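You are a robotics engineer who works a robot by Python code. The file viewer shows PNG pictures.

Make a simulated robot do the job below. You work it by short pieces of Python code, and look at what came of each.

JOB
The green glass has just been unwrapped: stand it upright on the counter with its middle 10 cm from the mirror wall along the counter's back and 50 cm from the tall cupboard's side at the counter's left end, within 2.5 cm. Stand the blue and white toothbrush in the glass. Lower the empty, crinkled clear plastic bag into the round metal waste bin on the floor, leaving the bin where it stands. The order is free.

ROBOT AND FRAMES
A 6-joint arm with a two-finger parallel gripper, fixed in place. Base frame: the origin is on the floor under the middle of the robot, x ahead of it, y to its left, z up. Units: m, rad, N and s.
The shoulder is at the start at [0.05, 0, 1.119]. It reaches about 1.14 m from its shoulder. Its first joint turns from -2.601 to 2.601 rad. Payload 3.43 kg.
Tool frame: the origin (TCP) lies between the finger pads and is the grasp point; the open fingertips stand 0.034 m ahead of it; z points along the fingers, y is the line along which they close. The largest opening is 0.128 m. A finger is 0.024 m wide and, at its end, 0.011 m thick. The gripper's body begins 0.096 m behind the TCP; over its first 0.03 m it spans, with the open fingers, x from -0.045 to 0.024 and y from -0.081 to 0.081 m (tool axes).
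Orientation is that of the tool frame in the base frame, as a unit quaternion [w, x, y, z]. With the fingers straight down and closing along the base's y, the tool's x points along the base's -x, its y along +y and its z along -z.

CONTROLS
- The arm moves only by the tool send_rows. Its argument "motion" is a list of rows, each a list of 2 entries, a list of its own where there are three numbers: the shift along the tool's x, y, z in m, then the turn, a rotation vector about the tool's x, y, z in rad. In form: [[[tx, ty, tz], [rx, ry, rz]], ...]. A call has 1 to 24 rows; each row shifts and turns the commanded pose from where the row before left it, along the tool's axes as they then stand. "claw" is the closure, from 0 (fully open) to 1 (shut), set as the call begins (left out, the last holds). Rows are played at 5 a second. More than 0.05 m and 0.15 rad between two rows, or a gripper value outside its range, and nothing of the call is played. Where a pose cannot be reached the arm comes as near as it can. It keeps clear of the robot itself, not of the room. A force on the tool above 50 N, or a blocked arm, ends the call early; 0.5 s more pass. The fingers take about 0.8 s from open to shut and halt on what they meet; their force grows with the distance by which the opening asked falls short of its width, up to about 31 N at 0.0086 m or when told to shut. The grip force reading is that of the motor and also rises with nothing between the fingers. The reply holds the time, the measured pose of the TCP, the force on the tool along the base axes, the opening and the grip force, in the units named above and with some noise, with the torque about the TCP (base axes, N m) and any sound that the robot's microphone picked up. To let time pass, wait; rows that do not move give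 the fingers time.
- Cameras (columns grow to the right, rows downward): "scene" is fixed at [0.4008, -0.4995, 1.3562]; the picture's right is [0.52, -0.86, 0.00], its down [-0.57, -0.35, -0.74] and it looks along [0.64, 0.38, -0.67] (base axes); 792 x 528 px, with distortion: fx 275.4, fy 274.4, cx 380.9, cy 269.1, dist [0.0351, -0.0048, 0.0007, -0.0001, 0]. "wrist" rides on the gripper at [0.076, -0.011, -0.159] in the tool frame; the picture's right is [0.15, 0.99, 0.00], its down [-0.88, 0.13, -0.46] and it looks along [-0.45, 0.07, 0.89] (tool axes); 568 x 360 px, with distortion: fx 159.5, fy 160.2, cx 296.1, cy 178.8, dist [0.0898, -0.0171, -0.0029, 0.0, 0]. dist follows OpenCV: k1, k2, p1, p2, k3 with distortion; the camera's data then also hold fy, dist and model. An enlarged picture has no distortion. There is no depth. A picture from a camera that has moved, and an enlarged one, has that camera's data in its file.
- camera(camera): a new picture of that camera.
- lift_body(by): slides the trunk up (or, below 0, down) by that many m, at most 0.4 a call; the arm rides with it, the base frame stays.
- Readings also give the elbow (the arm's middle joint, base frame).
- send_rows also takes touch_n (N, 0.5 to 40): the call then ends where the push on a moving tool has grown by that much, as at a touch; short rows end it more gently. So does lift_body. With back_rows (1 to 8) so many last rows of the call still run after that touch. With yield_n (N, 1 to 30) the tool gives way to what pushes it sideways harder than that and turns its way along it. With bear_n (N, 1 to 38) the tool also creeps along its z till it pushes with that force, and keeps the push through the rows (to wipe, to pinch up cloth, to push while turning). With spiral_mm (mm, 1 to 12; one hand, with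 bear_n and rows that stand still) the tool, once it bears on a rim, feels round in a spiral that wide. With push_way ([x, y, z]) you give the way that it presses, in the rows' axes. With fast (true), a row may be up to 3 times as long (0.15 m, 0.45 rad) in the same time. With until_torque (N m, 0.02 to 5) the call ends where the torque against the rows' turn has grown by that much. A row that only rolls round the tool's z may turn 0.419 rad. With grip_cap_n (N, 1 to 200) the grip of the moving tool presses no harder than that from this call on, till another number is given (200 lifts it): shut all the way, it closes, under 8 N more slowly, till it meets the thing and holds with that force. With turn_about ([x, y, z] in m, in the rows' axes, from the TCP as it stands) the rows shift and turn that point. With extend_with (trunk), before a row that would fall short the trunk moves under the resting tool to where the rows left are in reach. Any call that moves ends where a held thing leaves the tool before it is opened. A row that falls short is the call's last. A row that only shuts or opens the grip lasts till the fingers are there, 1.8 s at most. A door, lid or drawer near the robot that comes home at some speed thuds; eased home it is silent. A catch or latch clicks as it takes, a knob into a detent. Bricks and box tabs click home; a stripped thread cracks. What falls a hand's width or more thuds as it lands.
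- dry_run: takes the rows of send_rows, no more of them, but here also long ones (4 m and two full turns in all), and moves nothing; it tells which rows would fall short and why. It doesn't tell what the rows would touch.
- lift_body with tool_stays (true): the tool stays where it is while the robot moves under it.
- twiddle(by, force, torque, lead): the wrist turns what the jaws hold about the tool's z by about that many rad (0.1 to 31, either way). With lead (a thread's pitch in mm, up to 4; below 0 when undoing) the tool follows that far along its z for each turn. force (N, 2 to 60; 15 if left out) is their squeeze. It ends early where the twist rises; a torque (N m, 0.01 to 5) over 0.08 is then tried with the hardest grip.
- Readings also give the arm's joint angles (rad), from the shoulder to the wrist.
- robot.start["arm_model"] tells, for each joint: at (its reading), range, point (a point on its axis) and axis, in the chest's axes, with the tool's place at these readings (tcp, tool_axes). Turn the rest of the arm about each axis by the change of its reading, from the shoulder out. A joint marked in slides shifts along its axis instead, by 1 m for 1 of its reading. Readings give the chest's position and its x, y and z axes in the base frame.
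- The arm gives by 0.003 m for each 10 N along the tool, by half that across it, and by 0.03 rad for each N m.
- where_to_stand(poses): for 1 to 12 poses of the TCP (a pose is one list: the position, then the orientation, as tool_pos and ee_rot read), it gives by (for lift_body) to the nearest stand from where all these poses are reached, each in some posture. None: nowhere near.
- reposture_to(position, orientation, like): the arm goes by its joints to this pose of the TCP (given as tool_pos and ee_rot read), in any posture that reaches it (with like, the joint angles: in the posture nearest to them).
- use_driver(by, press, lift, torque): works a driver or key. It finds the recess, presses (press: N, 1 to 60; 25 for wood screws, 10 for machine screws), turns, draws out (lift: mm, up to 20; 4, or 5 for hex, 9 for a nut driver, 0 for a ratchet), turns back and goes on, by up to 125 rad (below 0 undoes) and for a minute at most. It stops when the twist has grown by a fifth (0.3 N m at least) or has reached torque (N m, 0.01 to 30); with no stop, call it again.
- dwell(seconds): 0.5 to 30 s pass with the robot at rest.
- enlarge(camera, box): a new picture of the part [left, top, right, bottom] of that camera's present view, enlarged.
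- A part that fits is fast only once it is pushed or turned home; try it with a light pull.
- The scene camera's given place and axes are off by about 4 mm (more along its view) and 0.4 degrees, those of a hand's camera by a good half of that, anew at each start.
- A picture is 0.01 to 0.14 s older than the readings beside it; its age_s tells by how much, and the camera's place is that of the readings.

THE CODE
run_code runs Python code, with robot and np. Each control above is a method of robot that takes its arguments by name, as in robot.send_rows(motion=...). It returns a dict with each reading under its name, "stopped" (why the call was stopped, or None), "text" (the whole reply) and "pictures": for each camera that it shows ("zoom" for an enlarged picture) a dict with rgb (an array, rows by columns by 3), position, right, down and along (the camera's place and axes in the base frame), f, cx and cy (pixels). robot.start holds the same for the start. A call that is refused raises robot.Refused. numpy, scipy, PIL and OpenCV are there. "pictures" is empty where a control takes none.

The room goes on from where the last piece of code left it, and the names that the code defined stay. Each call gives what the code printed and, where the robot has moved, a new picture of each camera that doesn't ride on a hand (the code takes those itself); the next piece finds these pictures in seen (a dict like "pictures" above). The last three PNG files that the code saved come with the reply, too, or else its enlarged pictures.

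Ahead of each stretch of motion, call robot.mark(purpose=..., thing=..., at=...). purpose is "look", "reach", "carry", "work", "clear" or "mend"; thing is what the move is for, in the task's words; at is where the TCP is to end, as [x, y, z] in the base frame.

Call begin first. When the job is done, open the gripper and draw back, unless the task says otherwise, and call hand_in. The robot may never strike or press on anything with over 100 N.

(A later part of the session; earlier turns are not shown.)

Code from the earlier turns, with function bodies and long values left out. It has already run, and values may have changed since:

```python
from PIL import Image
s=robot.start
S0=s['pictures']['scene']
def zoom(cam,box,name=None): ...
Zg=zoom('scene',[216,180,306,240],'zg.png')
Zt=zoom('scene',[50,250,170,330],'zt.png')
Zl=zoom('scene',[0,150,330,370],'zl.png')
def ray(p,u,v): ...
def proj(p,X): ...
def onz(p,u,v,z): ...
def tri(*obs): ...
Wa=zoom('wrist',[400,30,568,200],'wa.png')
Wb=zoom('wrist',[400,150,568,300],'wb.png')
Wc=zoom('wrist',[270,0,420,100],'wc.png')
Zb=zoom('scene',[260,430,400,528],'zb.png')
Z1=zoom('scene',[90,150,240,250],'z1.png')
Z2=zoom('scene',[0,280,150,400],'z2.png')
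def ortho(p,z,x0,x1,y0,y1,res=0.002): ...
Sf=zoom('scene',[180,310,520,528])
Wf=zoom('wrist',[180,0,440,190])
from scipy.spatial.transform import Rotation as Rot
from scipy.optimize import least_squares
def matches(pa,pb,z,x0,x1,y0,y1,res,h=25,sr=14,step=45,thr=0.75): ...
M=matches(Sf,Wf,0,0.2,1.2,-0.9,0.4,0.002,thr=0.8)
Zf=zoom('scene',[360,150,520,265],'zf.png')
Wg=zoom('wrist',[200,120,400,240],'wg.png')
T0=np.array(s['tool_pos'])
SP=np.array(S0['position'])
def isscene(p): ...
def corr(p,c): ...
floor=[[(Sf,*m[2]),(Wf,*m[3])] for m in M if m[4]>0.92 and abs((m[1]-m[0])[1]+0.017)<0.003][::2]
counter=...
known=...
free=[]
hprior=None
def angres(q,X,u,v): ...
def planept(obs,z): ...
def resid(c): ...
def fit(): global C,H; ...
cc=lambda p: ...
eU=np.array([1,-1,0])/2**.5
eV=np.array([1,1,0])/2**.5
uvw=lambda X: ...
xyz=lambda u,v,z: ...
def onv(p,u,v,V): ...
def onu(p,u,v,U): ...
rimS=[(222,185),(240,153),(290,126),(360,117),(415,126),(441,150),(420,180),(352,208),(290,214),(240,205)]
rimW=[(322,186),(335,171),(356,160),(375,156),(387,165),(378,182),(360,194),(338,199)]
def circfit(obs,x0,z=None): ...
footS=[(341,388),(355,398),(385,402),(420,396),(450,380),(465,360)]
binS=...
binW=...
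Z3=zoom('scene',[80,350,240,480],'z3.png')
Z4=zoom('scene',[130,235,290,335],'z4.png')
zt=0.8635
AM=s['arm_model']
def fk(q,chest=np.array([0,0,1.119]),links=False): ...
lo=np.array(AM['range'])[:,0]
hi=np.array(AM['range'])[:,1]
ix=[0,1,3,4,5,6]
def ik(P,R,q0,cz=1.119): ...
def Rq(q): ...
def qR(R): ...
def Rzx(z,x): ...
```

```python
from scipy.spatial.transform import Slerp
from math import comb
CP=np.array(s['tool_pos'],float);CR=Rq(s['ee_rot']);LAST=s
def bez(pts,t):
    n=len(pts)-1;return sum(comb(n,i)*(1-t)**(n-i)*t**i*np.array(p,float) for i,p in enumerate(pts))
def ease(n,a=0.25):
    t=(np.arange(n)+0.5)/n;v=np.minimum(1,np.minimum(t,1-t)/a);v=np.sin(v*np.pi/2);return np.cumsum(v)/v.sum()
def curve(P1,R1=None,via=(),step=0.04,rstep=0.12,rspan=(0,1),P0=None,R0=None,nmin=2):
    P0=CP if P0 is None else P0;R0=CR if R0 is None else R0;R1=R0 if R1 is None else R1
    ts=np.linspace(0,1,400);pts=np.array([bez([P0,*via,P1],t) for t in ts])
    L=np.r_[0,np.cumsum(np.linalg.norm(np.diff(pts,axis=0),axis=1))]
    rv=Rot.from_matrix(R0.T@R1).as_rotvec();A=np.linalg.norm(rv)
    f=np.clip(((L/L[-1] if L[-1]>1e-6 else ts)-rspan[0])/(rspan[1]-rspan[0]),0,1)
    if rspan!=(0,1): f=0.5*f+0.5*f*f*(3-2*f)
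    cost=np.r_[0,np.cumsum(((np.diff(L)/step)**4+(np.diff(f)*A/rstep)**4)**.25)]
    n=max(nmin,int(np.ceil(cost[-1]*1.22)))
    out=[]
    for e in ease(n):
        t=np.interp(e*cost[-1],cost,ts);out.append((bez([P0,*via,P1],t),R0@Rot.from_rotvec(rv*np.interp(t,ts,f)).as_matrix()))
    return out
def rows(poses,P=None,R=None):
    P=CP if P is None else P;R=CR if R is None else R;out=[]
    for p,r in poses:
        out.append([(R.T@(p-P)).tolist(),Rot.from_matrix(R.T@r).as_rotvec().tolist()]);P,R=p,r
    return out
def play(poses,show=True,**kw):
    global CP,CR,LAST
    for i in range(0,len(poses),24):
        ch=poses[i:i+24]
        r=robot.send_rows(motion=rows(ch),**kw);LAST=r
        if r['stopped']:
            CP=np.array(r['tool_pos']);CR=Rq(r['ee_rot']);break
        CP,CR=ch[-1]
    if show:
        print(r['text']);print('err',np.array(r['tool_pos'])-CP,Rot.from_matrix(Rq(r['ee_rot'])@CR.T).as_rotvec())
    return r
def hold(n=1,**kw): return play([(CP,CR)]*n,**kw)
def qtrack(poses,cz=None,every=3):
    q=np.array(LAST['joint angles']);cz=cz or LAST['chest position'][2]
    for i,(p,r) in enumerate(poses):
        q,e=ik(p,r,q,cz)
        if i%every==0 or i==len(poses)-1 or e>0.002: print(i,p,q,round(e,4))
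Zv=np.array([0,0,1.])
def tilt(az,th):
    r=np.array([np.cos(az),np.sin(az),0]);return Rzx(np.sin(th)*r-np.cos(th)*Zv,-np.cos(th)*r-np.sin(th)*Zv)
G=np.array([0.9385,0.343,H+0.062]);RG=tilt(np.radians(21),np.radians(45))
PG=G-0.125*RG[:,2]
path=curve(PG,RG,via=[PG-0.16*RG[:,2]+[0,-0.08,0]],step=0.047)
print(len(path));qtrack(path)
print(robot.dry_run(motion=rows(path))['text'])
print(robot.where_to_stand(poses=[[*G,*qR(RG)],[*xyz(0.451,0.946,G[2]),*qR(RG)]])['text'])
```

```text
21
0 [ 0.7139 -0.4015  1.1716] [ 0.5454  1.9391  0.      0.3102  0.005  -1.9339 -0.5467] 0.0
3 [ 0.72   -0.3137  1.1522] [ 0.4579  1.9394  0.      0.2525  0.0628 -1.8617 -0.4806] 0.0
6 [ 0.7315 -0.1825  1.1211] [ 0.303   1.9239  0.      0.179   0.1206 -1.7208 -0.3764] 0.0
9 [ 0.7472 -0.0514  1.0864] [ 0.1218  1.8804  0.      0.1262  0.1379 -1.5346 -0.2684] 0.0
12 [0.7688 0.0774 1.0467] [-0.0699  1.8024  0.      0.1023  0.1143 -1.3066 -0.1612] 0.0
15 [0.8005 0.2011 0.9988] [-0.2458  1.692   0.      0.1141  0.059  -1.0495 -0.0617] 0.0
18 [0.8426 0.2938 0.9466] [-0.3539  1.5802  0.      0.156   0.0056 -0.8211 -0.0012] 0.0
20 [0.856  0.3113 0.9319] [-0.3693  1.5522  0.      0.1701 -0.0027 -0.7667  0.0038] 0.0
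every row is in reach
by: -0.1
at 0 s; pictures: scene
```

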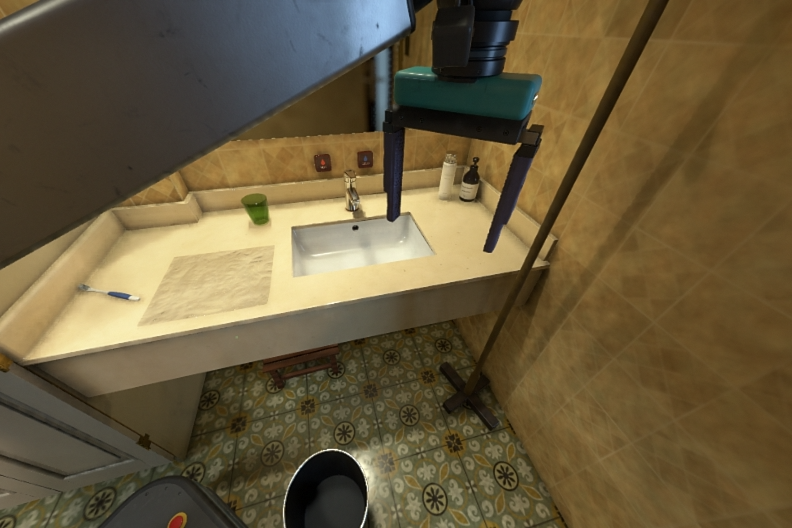

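```python
TG=xyz(0.451,0.946,G[2]);print(TG)
pp=[path[10],path[-1],(G,RG),(G+[0,0,0.03],RG),(TG+[0,0,0.03],RG),(TG,RG)]
print(robot.dry_run(motion=rows(pp))['text']);qtrack(pp,every=1)
```

```text
[0.9878 0.35   0.8435]
every row is in reach
0 [ 0.7536 -0.0081  1.0738] [ 0.058   1.8583  0.      0.1147  0.1343 -1.4628 -0.2323] 0.0
1 [0.856  0.3113 0.9319] [-0.3693  1.5522  0.      0.1701 -0.0027 -0.7667  0.0038] 0.0
2 [0.9385 0.343  0.8435] [-0.3689  1.4414  0.      0.265  -0.0027 -0.656   0.0038] 0.0
3 [0.9385 0.343  0.8735] [-0.3689  1.4795  0.      0.2616 -0.0026 -0.6941  0.0036] 0.0
4 [0.9878 0.35   0.8735] [-0.3554  1.4849  0.      0.3101  0.0124 -0.6995 -0.0174] 0.0
5 [0.9878 0.35   0.8435] [-0.3553  1.449   0.      0.3132  0.0129 -0.6636 -0.0181] 0.0
at 0 s; pictures: scene
```

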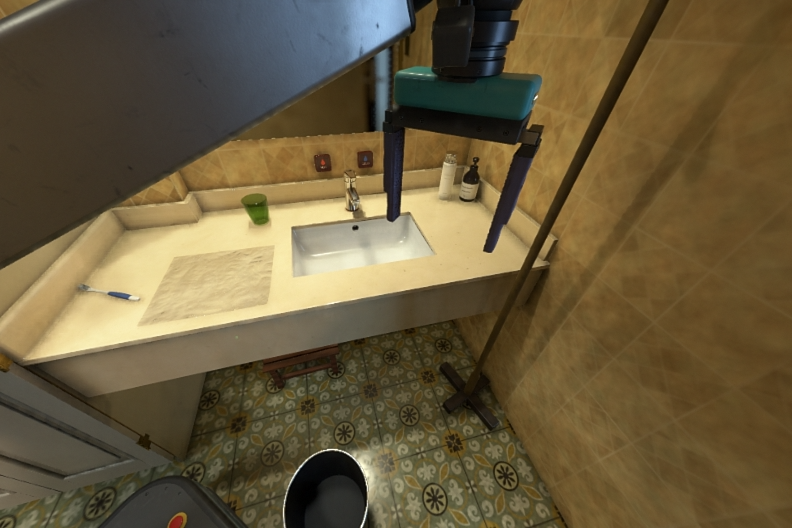

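```python
robot.mark(purpose='reach',thing='green glass',at=G.tolist())
r=play(path,claw=0)
def wr(name=None):
    p=robot.camera(camera='wrist')['pictures']['wrist']
    if name: Image.fromarray(p['rgb']).resize((1136,720),Image.LANCZOS).save(name)
    return p
W1=wr('w1.png');print(proj(cc(W1),G))
```

```text
clock: 4.7
tool_pos: [0.8538, 0.311, 0.9313]
ee_rot: [0.377, -0.167, 0.909, 0.068]
contact_force: [-0.7, 1.1, 0.1]
wrist_torque: [0.0, 0.01, 0.01]
gripper_width: 0.1279
grip_force: 0.1
joint angles: [-0.37, 1.552, 0.0, 0.169, -0.009, -0.764, 0.009]
elbow: [0.6001, 0.214, 1.1085]
joints allow a turn about the tool's z of: [2.967, -2.967]
trunk travel left (down, up): [-0.594, 0.116]
chest position: [-0.0006, -0.0004, 1.1185]
chest axes: [[1.0, 0.0004, 0.0001], [-0.0004, 1.0, 0.0], [-0.0001, 0.0, 1.0]]
err [-0.0022 -0.0003 -0.0006] [-0.002  -0.0013 -0.0041]
[294.497  145.7137]
at 5 s; pictures: scene, w1.png
```

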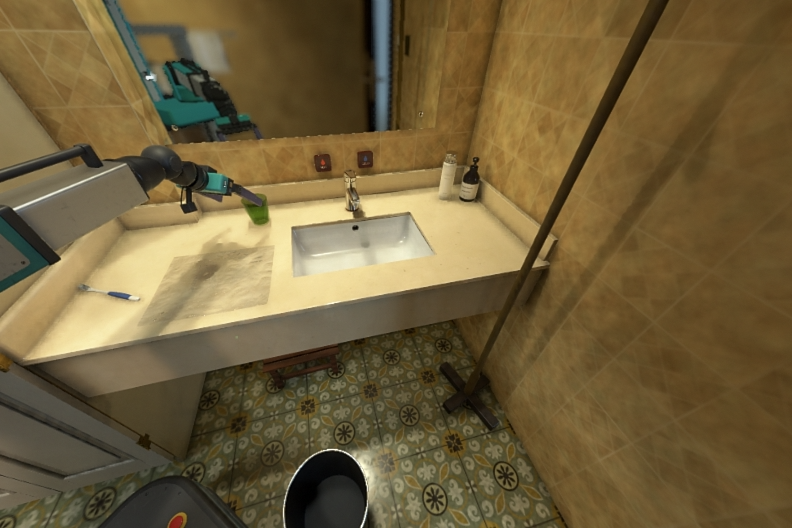

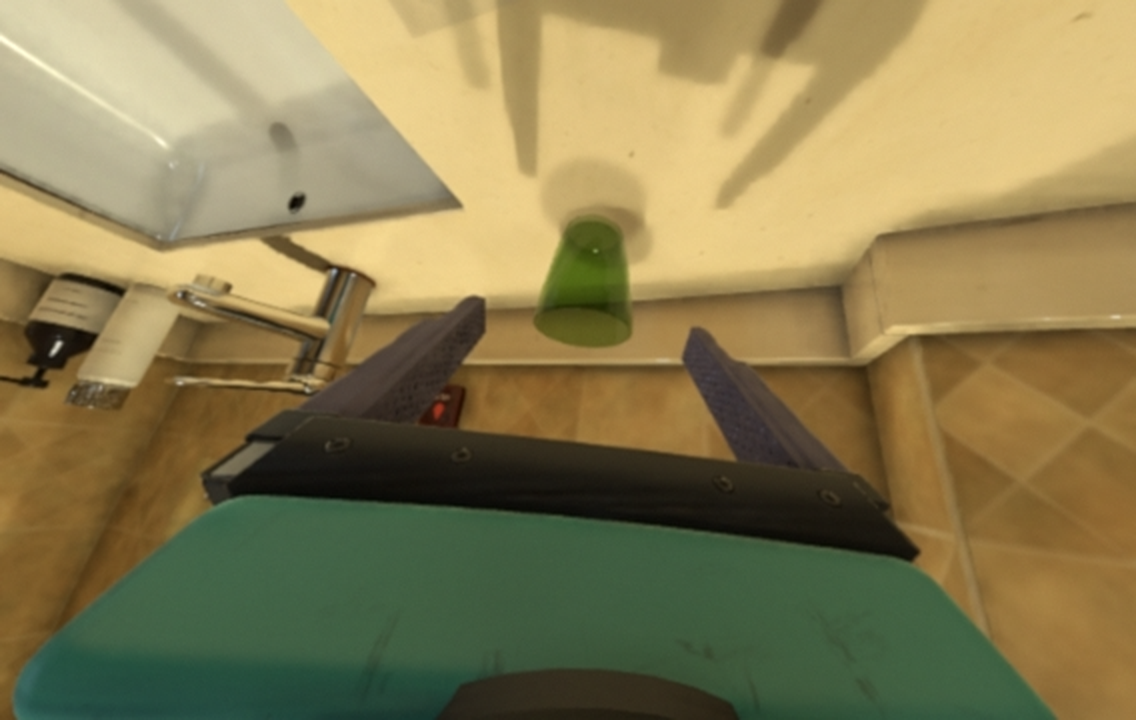

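```python
def zoom2(cam,box,name):
    p=zoom(cam,box);im=Image.fromarray(p['rgb']);im=im.resize((im.width*2,im.height*2),Image.LANCZOS);im.save(name)
    q=dict(p);q['rgb']=np.array(im);q['f']=p['f']*2;q['cx']=p['cx']*2+.5;q['cy']=p['cy']*2+.5;return q
W1a=zoom2('wrist',[215,85,375,190],'a.png')
W1b=zoom2('wrist',[380,90,540,200],'b.png')
W1c=zoom2('wrist',[170,0,350,115],'c.png')
```

```text
at 5 s; pictures: a.png, b.png, c.png
```

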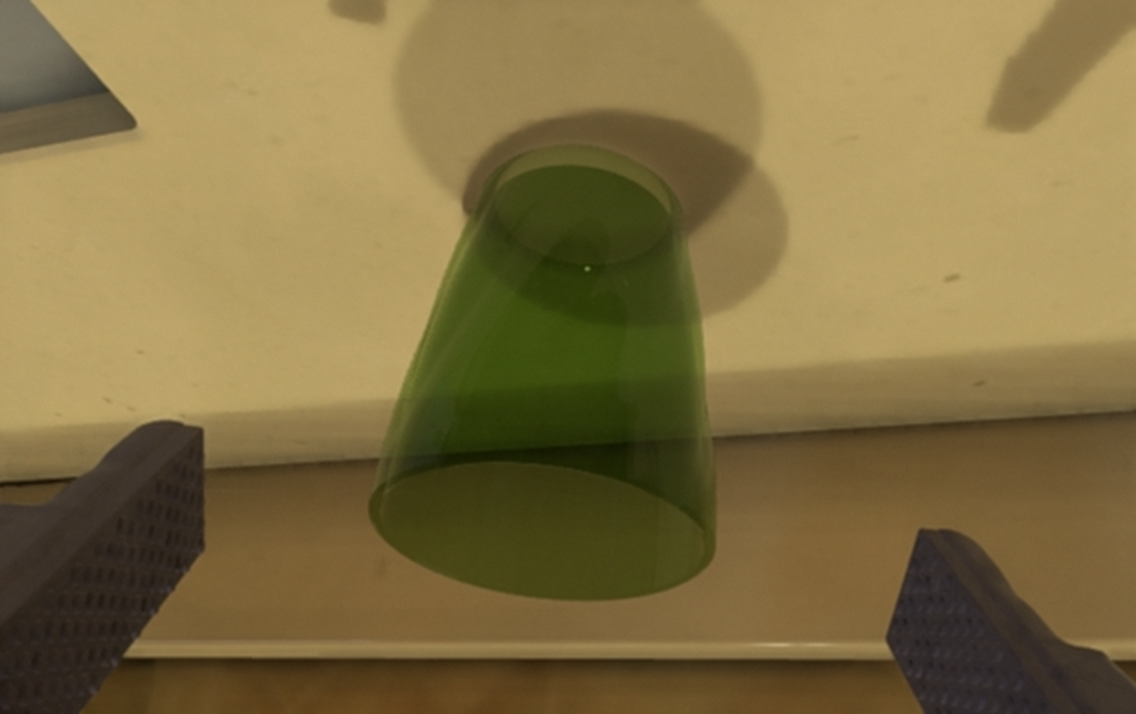

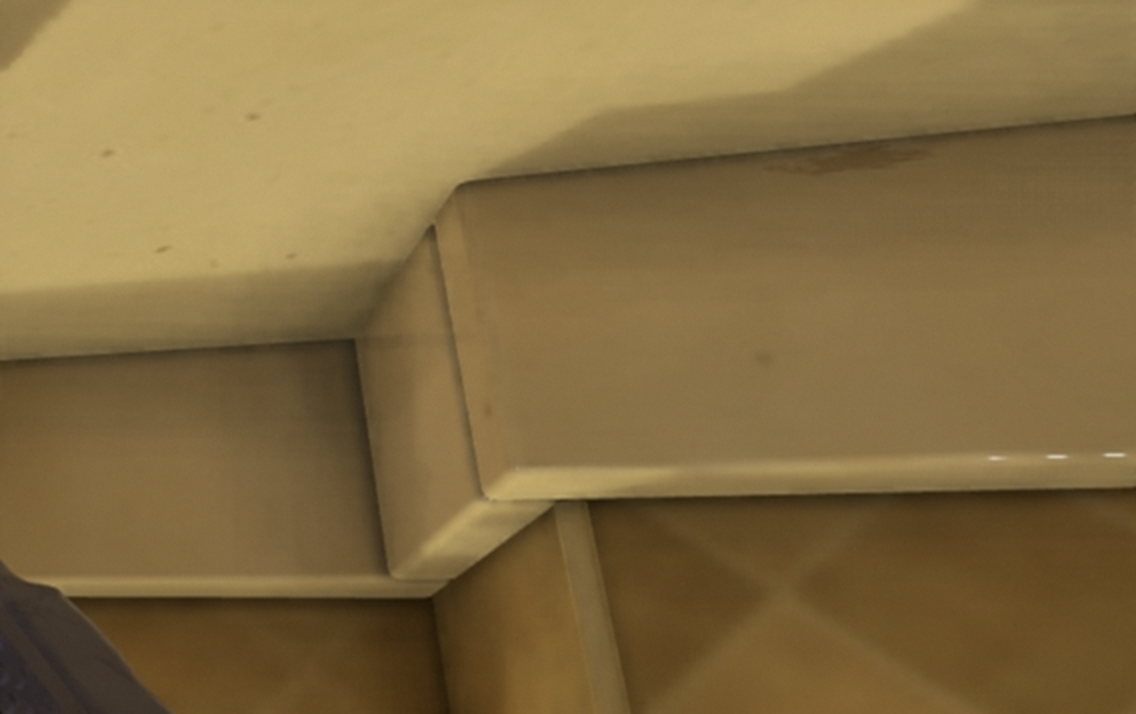

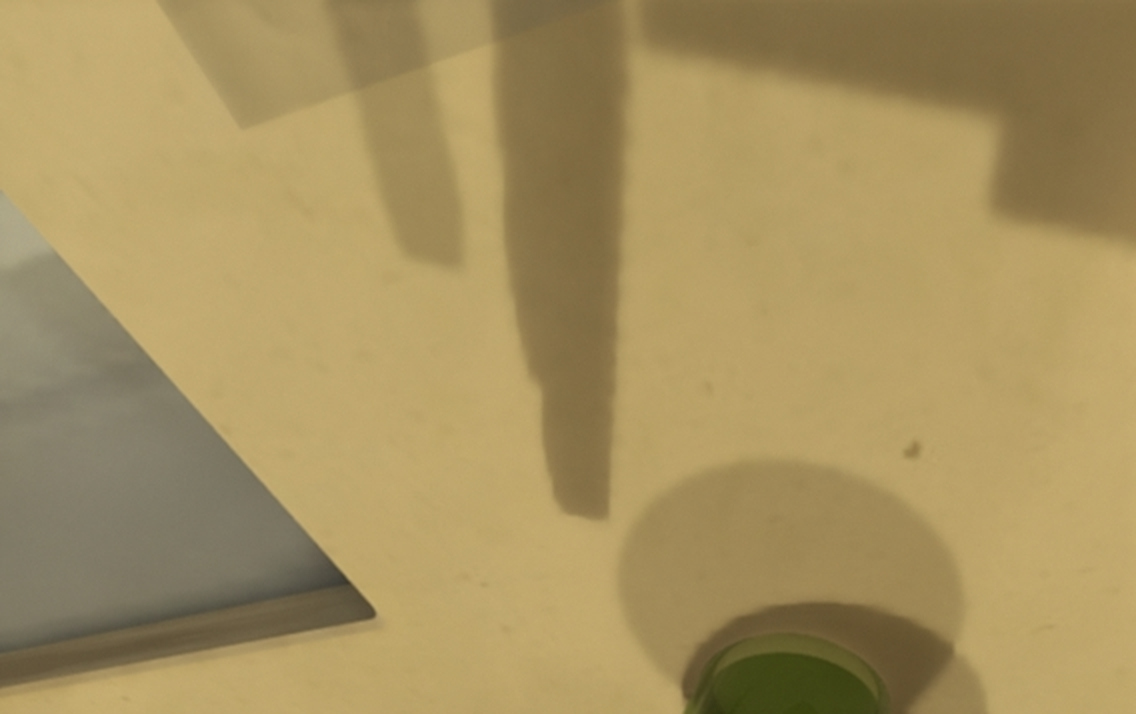

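```python
counter+= [[(Zg,263,476),(W1c,912,450)],[(Zg,655,405),(W1c,377,616)],[(Z4,712,57),(W1c,243,129)],[(Z1,555,380),(W1b,457,184)],[(Z1,578,326),(W1b,355,338)],[(Zg,182,342),(W1a,952,278)],[(Zg,181,280),(W1a,980,383)]]
free+=[[(Z1,511,219),(W1b,432,597)],[(Z1,441,321),(W1b,764,358)]]
fit()
for obs in counter[-7:]+free:
    X,e=tri(*[(cc(p),u,v) for p,u,v in obs]);print(X,uvw(X),e)
rim1=[(369,508),(395,478),(490,462),(600,475),(685,510),(715,548),(680,585),(585,601),(480,586),(400,550)]
print('rim',circfit([(Zg,rimS),(W1a,rim1)],[0.93,0.34,0.04,0.88]))
print('foot',circfit([(Zg,footS),(W1a,[(490,180),(520,153),(575,143),(635,158),(672,190)])],[0.93,0.34,0.03],H))
zt=tri(*[(cc(p),u,v) for p,u,v in free[0]])[0][2]
for o in((Z1,790,191),(Zg,790,8),(W1a,500,659),(Z2,232,0),(Z2,20,236),(Z1,0,418),(Z1,68,343)):
    print(uvw(onz(cc(o[0]),*o[1:],zt)))
for o in((Z3,569,95),(Z3,513,350),(Z3,493,443)): print('cupboard foot',uvw(onz(cc(o[0]),*o[1:],0)))
Z6=zoom('scene',[0,90,290,310],'z6.png')
```

```text
[-0.0011  0.0041 -0.0002  0.0018  0.0018 -0.001  -0.0015  0.0045  0.0028
  0.0015 -0.0023  0.0018  0.7833] cost 21.514640343408075 291
[0.0021 0.0016 0.0019 0.0014 0.0014 0.0019 0.0025 0.0014 0.0017 0.0008
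 0.0008 0.0015 0.0013]
[0.8533 0.3263 0.7846] [0.3726 0.8341 0.7846] [0.0003, 0.0003]
[0.9771 0.2298 0.7818] [0.5284 0.8534 0.7818] [0.0001, 0.0001]
[0.8624 0.1955 0.784 ] [0.4716 0.7481 0.784 ] [0.0005, 0.0005]
[0.8155 0.5431 0.7818] [0.1926 0.9607 0.7818] [0.0001, 0.0001]
[0.8731 0.606  0.7774] [0.1889 1.0459 0.7774] [0.0003, 0.0003]
[0.9037 0.4416 0.7842] [0.3268 0.9513 0.7842] [0.0001, 0.0001]
[0.9401 0.4897 0.7825] [0.3185 1.011  0.7825] [0.0002, 0.0002]
[0.8662 0.6123 0.867 ] [0.1795 1.0454 0.867 ] [0.0002, 0.0002]
[0.7794 0.5765 0.8379] [0.1435 0.9587 0.8379] [0.0, 0.0]
rim (array([0.9379, 0.3417, 0.0416, 0.8818]), np.float64(0.0026263237338820453))
foot (array([0.9395, 0.3427, 0.0262]), np.float64(0.0010044586457999896))
[0.3696 1.0452 0.867 ]
[0.6096 1.0446 0.867 ]
[0.4902 1.0436 0.867 ]
[-0.0514  0.6161  0.867 ]
[-0.0493  0.4513  0.867 ]
[-0.0494  0.8407  0.867 ]
[-0.0498  0.9273  0.867 ]
cupboard foot [-0.0524  0.8329  0.    ]
cupboard foot [-0.0512  0.5319  0.    ]
cupboard foot [-0.0505  0.4435  0.    ]
at 5 s; pictures: z6.png
```

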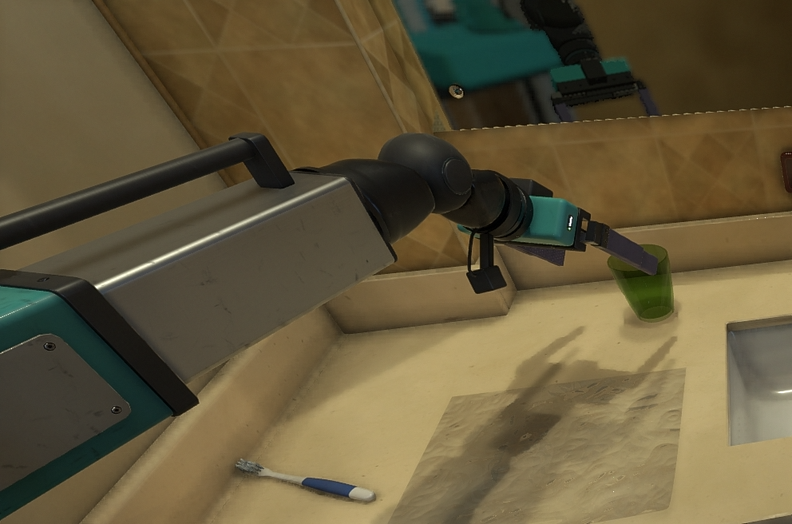

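```python
G=np.array([0.9400,0.3425,H+0.063])
robot.mark(purpose='reach',thing='green glass',at=G.tolist())
r=play(curve(G,step=0.03),show=False)
print(r['tool_pos'],r['contact_force'],r['stopped'])
r=hold(1,claw=1,grip_cap_n=16)
W2=wr('w1.png');Z7=zoom('scene',[206,170,311,240],'z6.png')
```

```text
[0.9397, 0.3429, 0.846] [-0.3, 0.2, -0.4] None
clock: 8.9
tool_pos: [0.9396, 0.3429, 0.846]
ee_rot: [0.377, -0.167, 0.909, 0.069]
contact_force: [-0.3, -0.3, -0.9]
mean force: [0.15, -0.12, 0.05]
wrist_torque: [0.03, -0.01, 0.04]
gripper_width: 0.0816
grip_force: 15.3
joint angles: [-0.368, 1.445, 0.0, 0.265, -0.005, -0.658, 0.007]
elbow: [0.684, 0.2451, 1.033]
joints allow a turn about the tool's z of: [2.967, -2.967]
trunk travel left (down, up): [-0.594, 0.116]
chest position: [-0.0006, -0.0004, 1.1185]
chest axes: [[1.0, 0.0003, 0.0001], [-0.0003, 1.0, 0.0], [-0.0001, 0.0, 1.0]]
err [-0.0004  0.0004 -0.0003] [-0.0002 -0.0009 -0.0033]
at 9 s; pictures: scene, w1.png, z6.png
```

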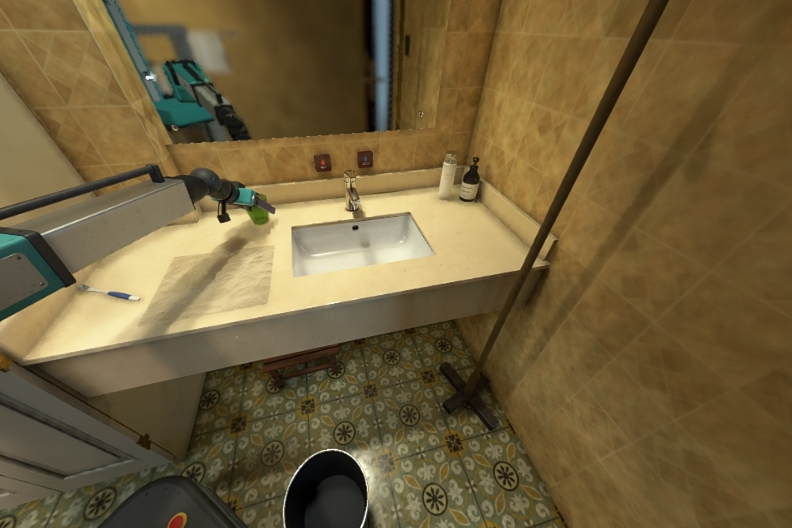

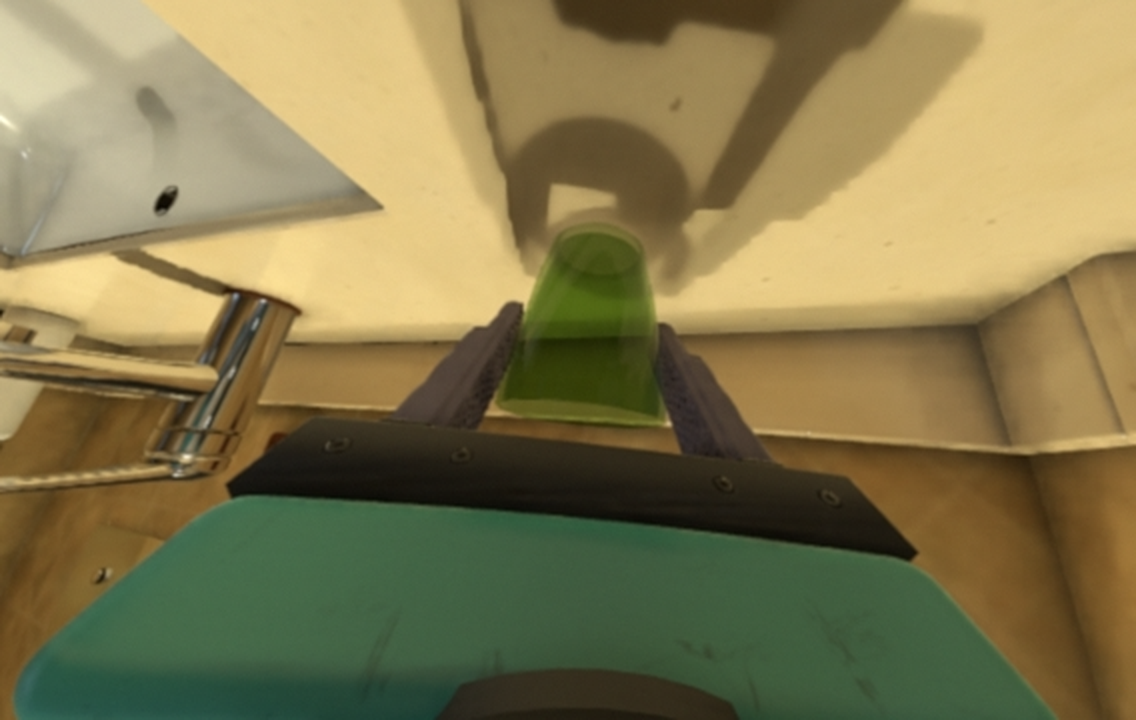

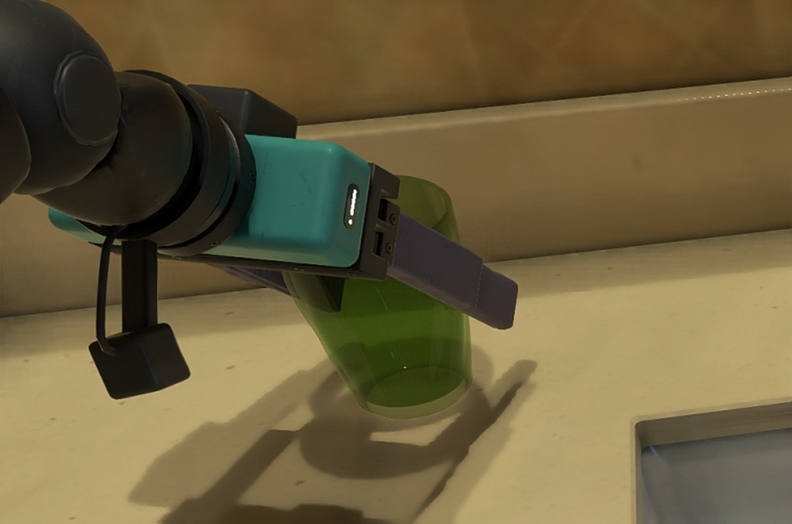

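```python
GT=xyz(0.450,0.9445,H);TG=G+np.array([GT[0]-0.939,GT[1]-0.3425,0]);print(TG)
robot.mark(purpose='carry',thing='green glass',at=TG.tolist())
r=play(curve(TG+[0,0,0.007],via=[G+[0,0,0.04],TG+[0,0,0.04]],step=0.014))
W2=wr('w1.png');Z7=zoom('scene',[206,170,311,240],'z6.png')
```

```text
[0.9871 0.3497 0.8463]
clock: 11.1
tool_pos: [0.984, 0.3514, 0.8688]
ee_rot: [0.374, -0.167, 0.91, 0.067]
contact_force: [-5.6, 1.8, 24.1]
wrist_torque: [-0.3, 0.6, -0.07]
gripper_width: 0.0837
grip_force: 16.5
joint angles: [-0.36, 1.477, 0.0, 0.311, 0.0, -0.7, -0.005]
elbow: [0.732, 0.2587, 1.0533]
joints allow a turn about the tool's z of: [2.967, -2.967]
trunk travel left (down, up): [-0.594, 0.116]
chest position: [-0.0027, -0.0001, 1.1189]
chest axes: [[1.0, 0.0002, 0.0026], [-0.0002, 1.0, 0.0006], [-0.0026, -0.0006, 1.0]]
err [-0.0031  0.0017  0.0155] [-0.0049  0.0046 -0.0048]
at 11 s; pictures: scene, w1.png, z6.png
```

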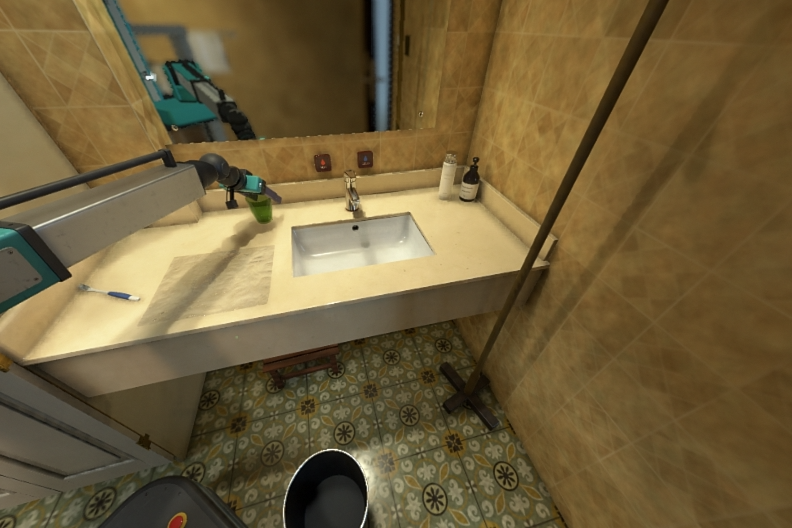

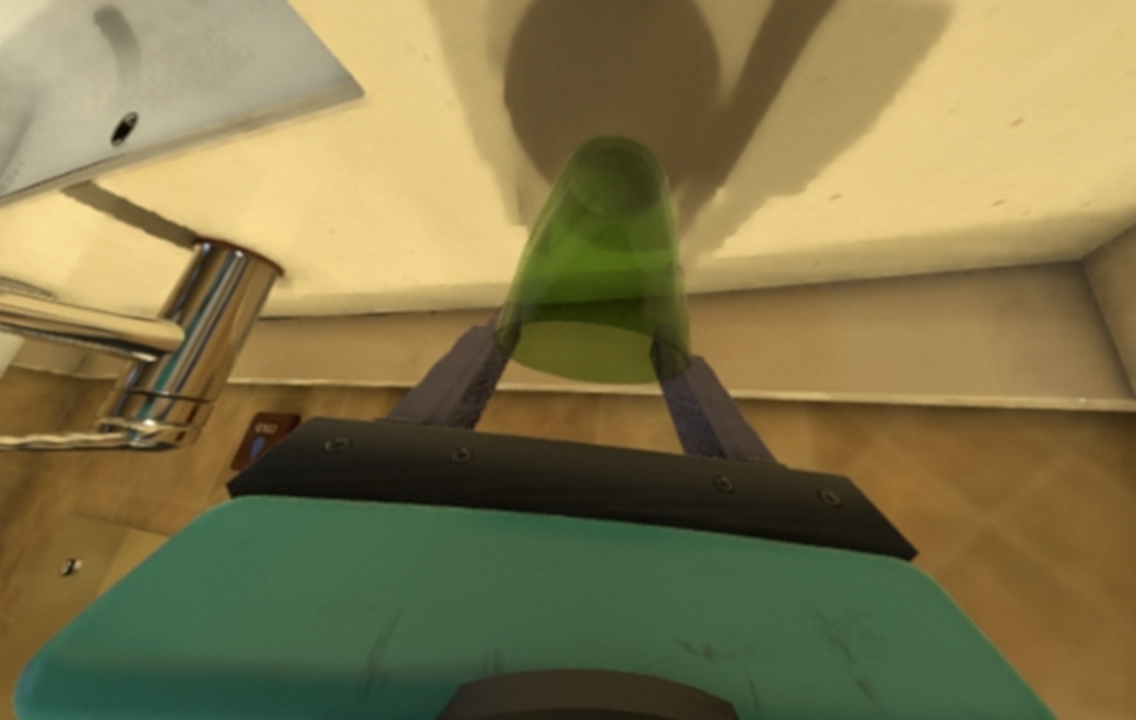

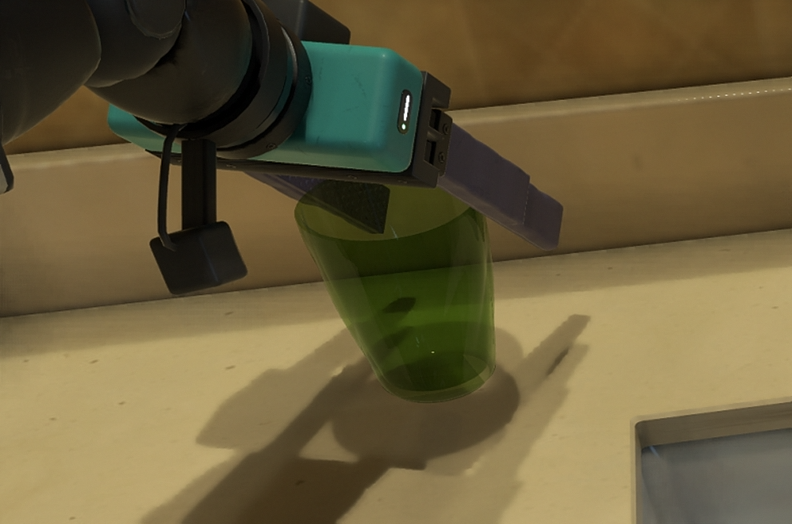

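```python
W2a=zoom2('wrist',[205,55,405,205],'a.png')
Z8=zoom('scene',[231,188,291,228],'b.png')
print(robot.camera(camera='wrist')['text'])
```

```text
taken
at 11 s; pictures: a.png, b.png
```

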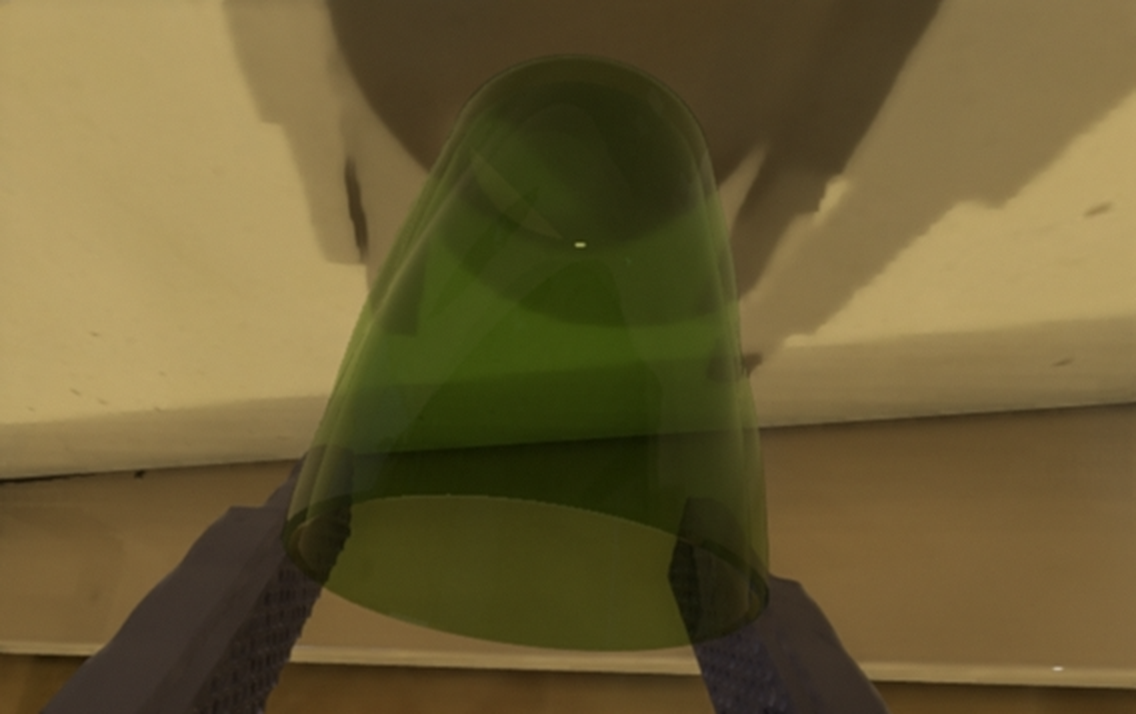

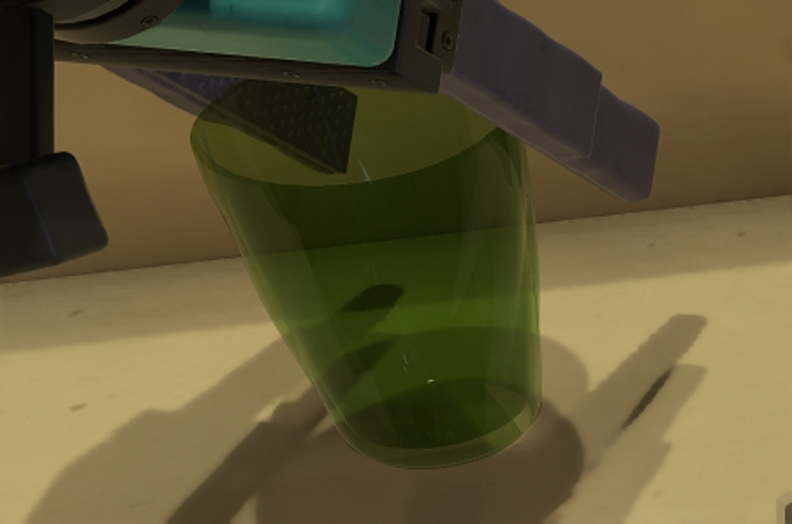

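```python
f8=[(345,440),(375,462),(420,469),(470,462),(515,440),(541,408)];fw=[(465,105),(510,68),(575,54),(640,70),(695,118)]
r8=[(191,135),(205,103),(230,84),(205,163),(250,181),(310,186),(380,180),(450,159),(497,130)];rw=[(285,537),(340,500),(450,494),(580,508),(700,544),(768,597),(720,636),(610,651),(480,637),(360,600)]
print('foot',circfit([(Z8,f8),(W2a,fw)],[0.96,0.34,0.03,0.78]))
print('foot',circfit([(Z8,f8),(W2a,fw)],[0.96,0.34,0.03],H))
print('rim',circfit([(Z8,r8),(W2a,rw)],[0.96,0.34,0.04,0.88]))
print('rim',circfit([(Z8,r8)],[0.96,0.34,0.04],0.8818))
```

```text
foot (array([0.9537, 0.3417, 0.0273, 0.7864]), np.float64(0.0006467352815495535))
foot (array([0.9557, 0.3443, 0.027 ]), np.float64(0.002380735395861904))
rim (array([0.9582, 0.3449, 0.0416, 0.8796]), np.float64(0.0042827036506769))
rim (array([0.9588, 0.3436, 0.0435]), np.float64(0.0005052158096879311))
at 11 s; pictures: none, as the robot has not moved
```

```python
def prof(p,u,v,c):
    o,d=ray(cc(p),u,v);t=((c-o[:2])@d[:2])/(d[:2]@d[:2]);X=o+t*d;return round(X[2]-H,4),round(float(np.linalg.norm(X[:2]-c)),4)
im=W1a['rgb'].astype(float);g=im[...,1]-im[...,0]
for v in range(200,540,25):
    xs=np.where(g[v,330:760]>-12)[0]+330
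    print(v,prof(W1a,xs[0],v,np.array([0.939,0.3425])),prof(W1a,xs[-1],v,np.array([0.939,0.3425])))
```

```text
200 (np.float64(0.0034), 0.0293) (np.float64(-0.0059), 0.0252)
225 (np.float64(0.0121), 0.0312) (np.float64(0.0023), 0.0272)
250 (np.float64(0.0206), 0.033) (np.float64(0.0104), 0.0288)
275 (np.float64(0.0289), 0.0345) (np.float64(0.0184), 0.0307)
300 (np.float64(0.0369), 0.0358) (np.float64(0.0263), 0.0325)
325 (np.float64(0.0447), 0.0368) (np.float64(0.034), 0.034)
350 (np.float64(0.0526), 0.0382) (np.float64(0.0415), 0.035)
375 (np.float64(0.0603), 0.0399) (np.float64(0.0489), 0.0357)
400 (np.float64(0.0678), 0.041) (np.float64(0.0562), 0.0362)
425 (np.float64(0.075), 0.0417) (np.float64(0.0634), 0.0376)
450 (np.float64(0.0821), 0.0426) (np.float64(0.0705), 0.0388)
475 (np.float64(0.0888), 0.0425) (np.float64(0.0774), 0.0395)
500 (np.float64(0.0957), 0.0434) (np.float64(0.0843), 0.0404)
525 (np.float64(0.1016), 0.0412) (np.float64(0.091), 0.0405)
at 11 s; pictures: none, as the robot has not moved
```

```python
G2=np.array([0.9565,0.3432,H+0.049])
robot.mark(purpose='mend',thing='green glass',at=G2.tolist())
r=play([(CP+[-0.001,0,0.006],CR),(CP+[-0.002,0,0.012],CR)])
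```

```text
clock: 11.8
tool_pos: [0.9838, 0.351, 0.8689]
ee_rot: [0.375, -0.167, 0.909, 0.069]
contact_force: [-0.9, 1.5, 3.6]
wrist_torque: [-0.03, 0.12, -0.03]
gripper_width: 0.0837
grip_force: 16.4
joint angles: [-0.358, 1.478, 0.0, 0.307, 0.005, -0.696, -0.007]
elbow: [0.7316, 0.2535, 1.0524]
joints allow a turn about the tool's z of: [2.967, -2.967]
trunk travel left (down, up): [-0.594, 0.116]
chest position: [-0.0007, -0.0002, 1.1191]
chest axes: [[1.0, 0.0002, 0.0004], [-0.0002, 1.0, 0.0], [-0.0004, 0.0, 1.0]]
err [-0.0013  0.0013  0.0036] [-0.0008  0.0027 -0.0031]
at 12 s; pictures: scene
```

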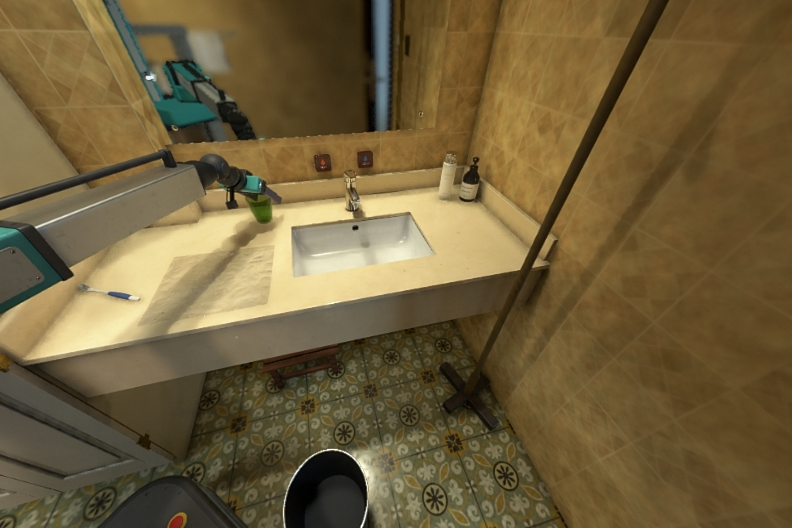

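```python
r=hold(1,claw=0.15,grip_cap_n=200)
W2a=zoom2('wrist',[205,55,405,205],'a.png')
Z8=zoom('scene',[231,188,291,228],'b.png')
```

```text
clock: 12.6
tool_pos: [0.9845, 0.3496, 0.8658]
ee_rot: [0.375, -0.17, 0.909, 0.071]
contact_force: [0.3, 1.0, 0.0]
mean force: [-0.7, 0.63, 1.51]
wrist_torque: [-0.01, 0.03, 0.01]
gripper_width: 0.1091
grip_force: 0.0
joint angles: [-0.354, 1.477, 0.0, 0.309, 0.019, -0.695, -0.026]
elbow: [0.7311, 0.2518, 1.0491]
joints allow a turn about the tool's z of: [2.967, -2.967]
trunk travel left (down, up): [-0.594, 0.116]
chest position: [-0.0004, -0.0002, 1.1194]
chest axes: [[1.0, 0.0002, 0.0001], [-0.0002, 1.0, 0.0], [-0.0001, 0.0, 1.0]]
err [-0.0006 -0.0001  0.0005] [0.0005 0.003  0.0039]
at 13 s; pictures: scene, a.png, b.png
```

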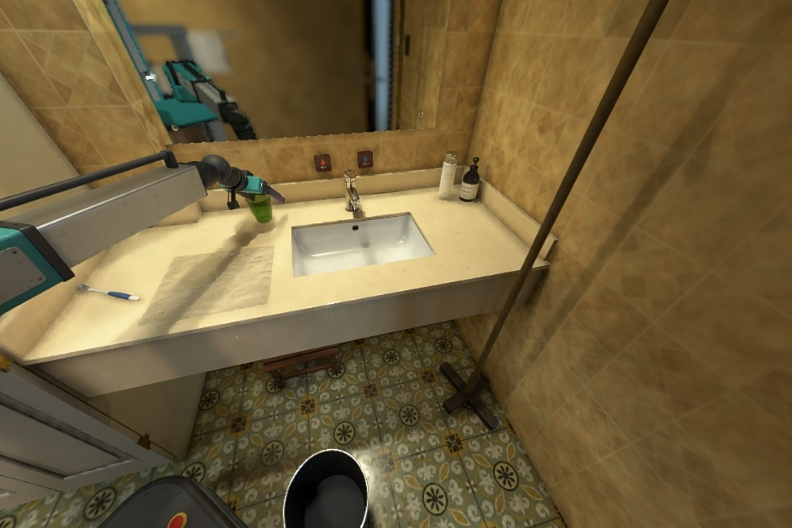

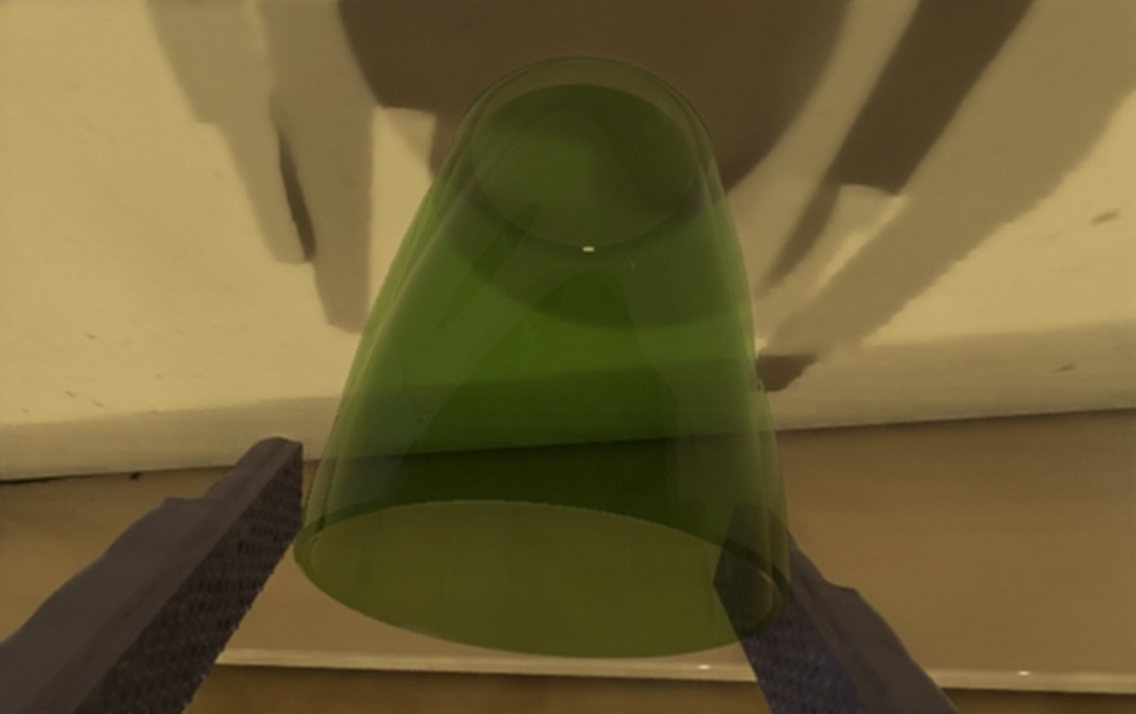

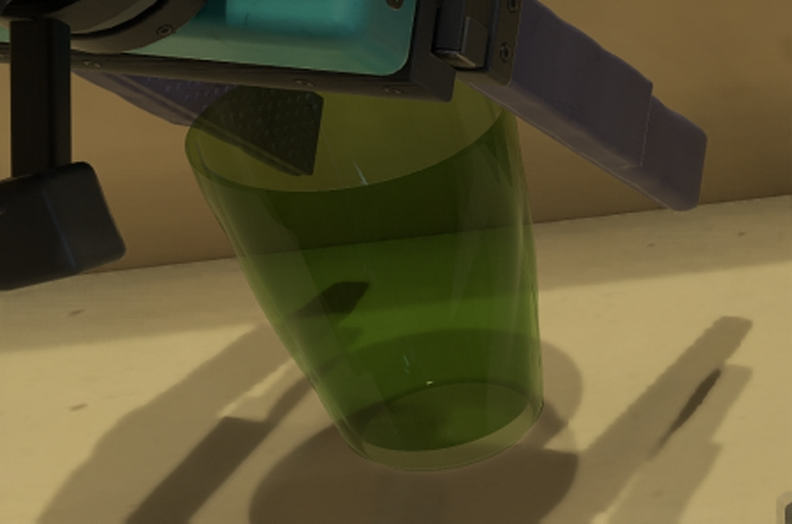

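```python
r8=[(185,142),(200,110),(230,86),(200,170),(250,188),(300,192),(380,183),(450,158),(497,122)];rw=[(295,548),(350,510),(480,500),(600,511),(720,545),(790,600),(740,640),(620,657),(480,642),(370,607)]
gc=circfit([(Z8,r8),(W2a,rw)],[0.96,0.34,0.04,0.88]);print(gc)
G2=np.array([0.9560,0.3428,H+0.049])
r=play(curve(G2,step=0.018),show=False);print(r['tool_pos'],r['contact_force'])
r=hold(1,claw=1,grip_cap_n=200)
Z8=zoom('scene',[221,178,301,231],'a.png')
robot.mark(purpose='carry',thing='green glass',at=[GT[0]+0.001,GT[1],G2[2]])
r=play(curve(G2+[0.002,0,0.016],step=0.007))
Z9=zoom('scene',[221,178,301,231],'b.png');W3=wr('w1.png')
```

```text
(array([0.9558, 0.3461, 0.0414, 0.8783]), np.float64(0.004779362856265505))
[0.9547, 0.3433, 0.8335] [-0.2, 0.2, 0.0]
clock: 15.0
tool_pos: [0.9548, 0.3432, 0.8333]
ee_rot: [0.375, -0.17, 0.908, 0.071]
contact_force: [0.8, -0.3, 0.3]
mean force: [0.26, -0.35, 0.45]
wrist_torque: [0.06, 0.02, 0.0]
gripper_width: 0.079
grip_force: 30.7
joint angles: [-0.36, 1.431, 0.0, 0.283, 0.016, -0.648, -0.021]
elbow: [0.6999, 0.2454, 1.0208]
joints allow a turn about the tool's z of: [2.967, -2.967]
trunk travel left (down, up): [-0.594, 0.116]
chest position: [-0.0004, -0.0002, 1.1195]
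chest axes: [[1.0, 0.0001, 0.0001], [-0.0001, 1.0, 0.0], [-0.0001, 0.0, 1.0]]
err [-0.0012  0.0004  0.001 ] [0.0007 0.0022 0.0042]
clock: 16.0
tool_pos: [0.9551, 0.3424, 0.8481]
ee_rot: [0.375, -0.17, 0.908, 0.07]
contact_force: [-0.5, 0.4, -2.2]
wrist_torque: [-0.03, -0.01, -0.01]
gripper_width: 0.079
grip_force: 31.2
joint angles: [-0.36, 1.45, 0.0, 0.281, 0.016, -0.667, -0.021]
elbow: [0.7047, 0.2448, 1.0339]
joints allow a turn about the tool's z of: [2.967, -2.967]
trunk travel left (down, up): [-0.594, 0.116]
chest position: [-0.0002, -0.0001, 1.1194]
chest axes: [[1.0, 0.0001, -0.0001], [-0.0001, 1.0, -0.0001], [0.0001, 0.0001, 1.0]]
err [-0.0029 -0.0004 -0.0002] [-0.0011  0.0019  0.0035]
at 16 s; pictures: scene, a.png, b.png, w1.png
```

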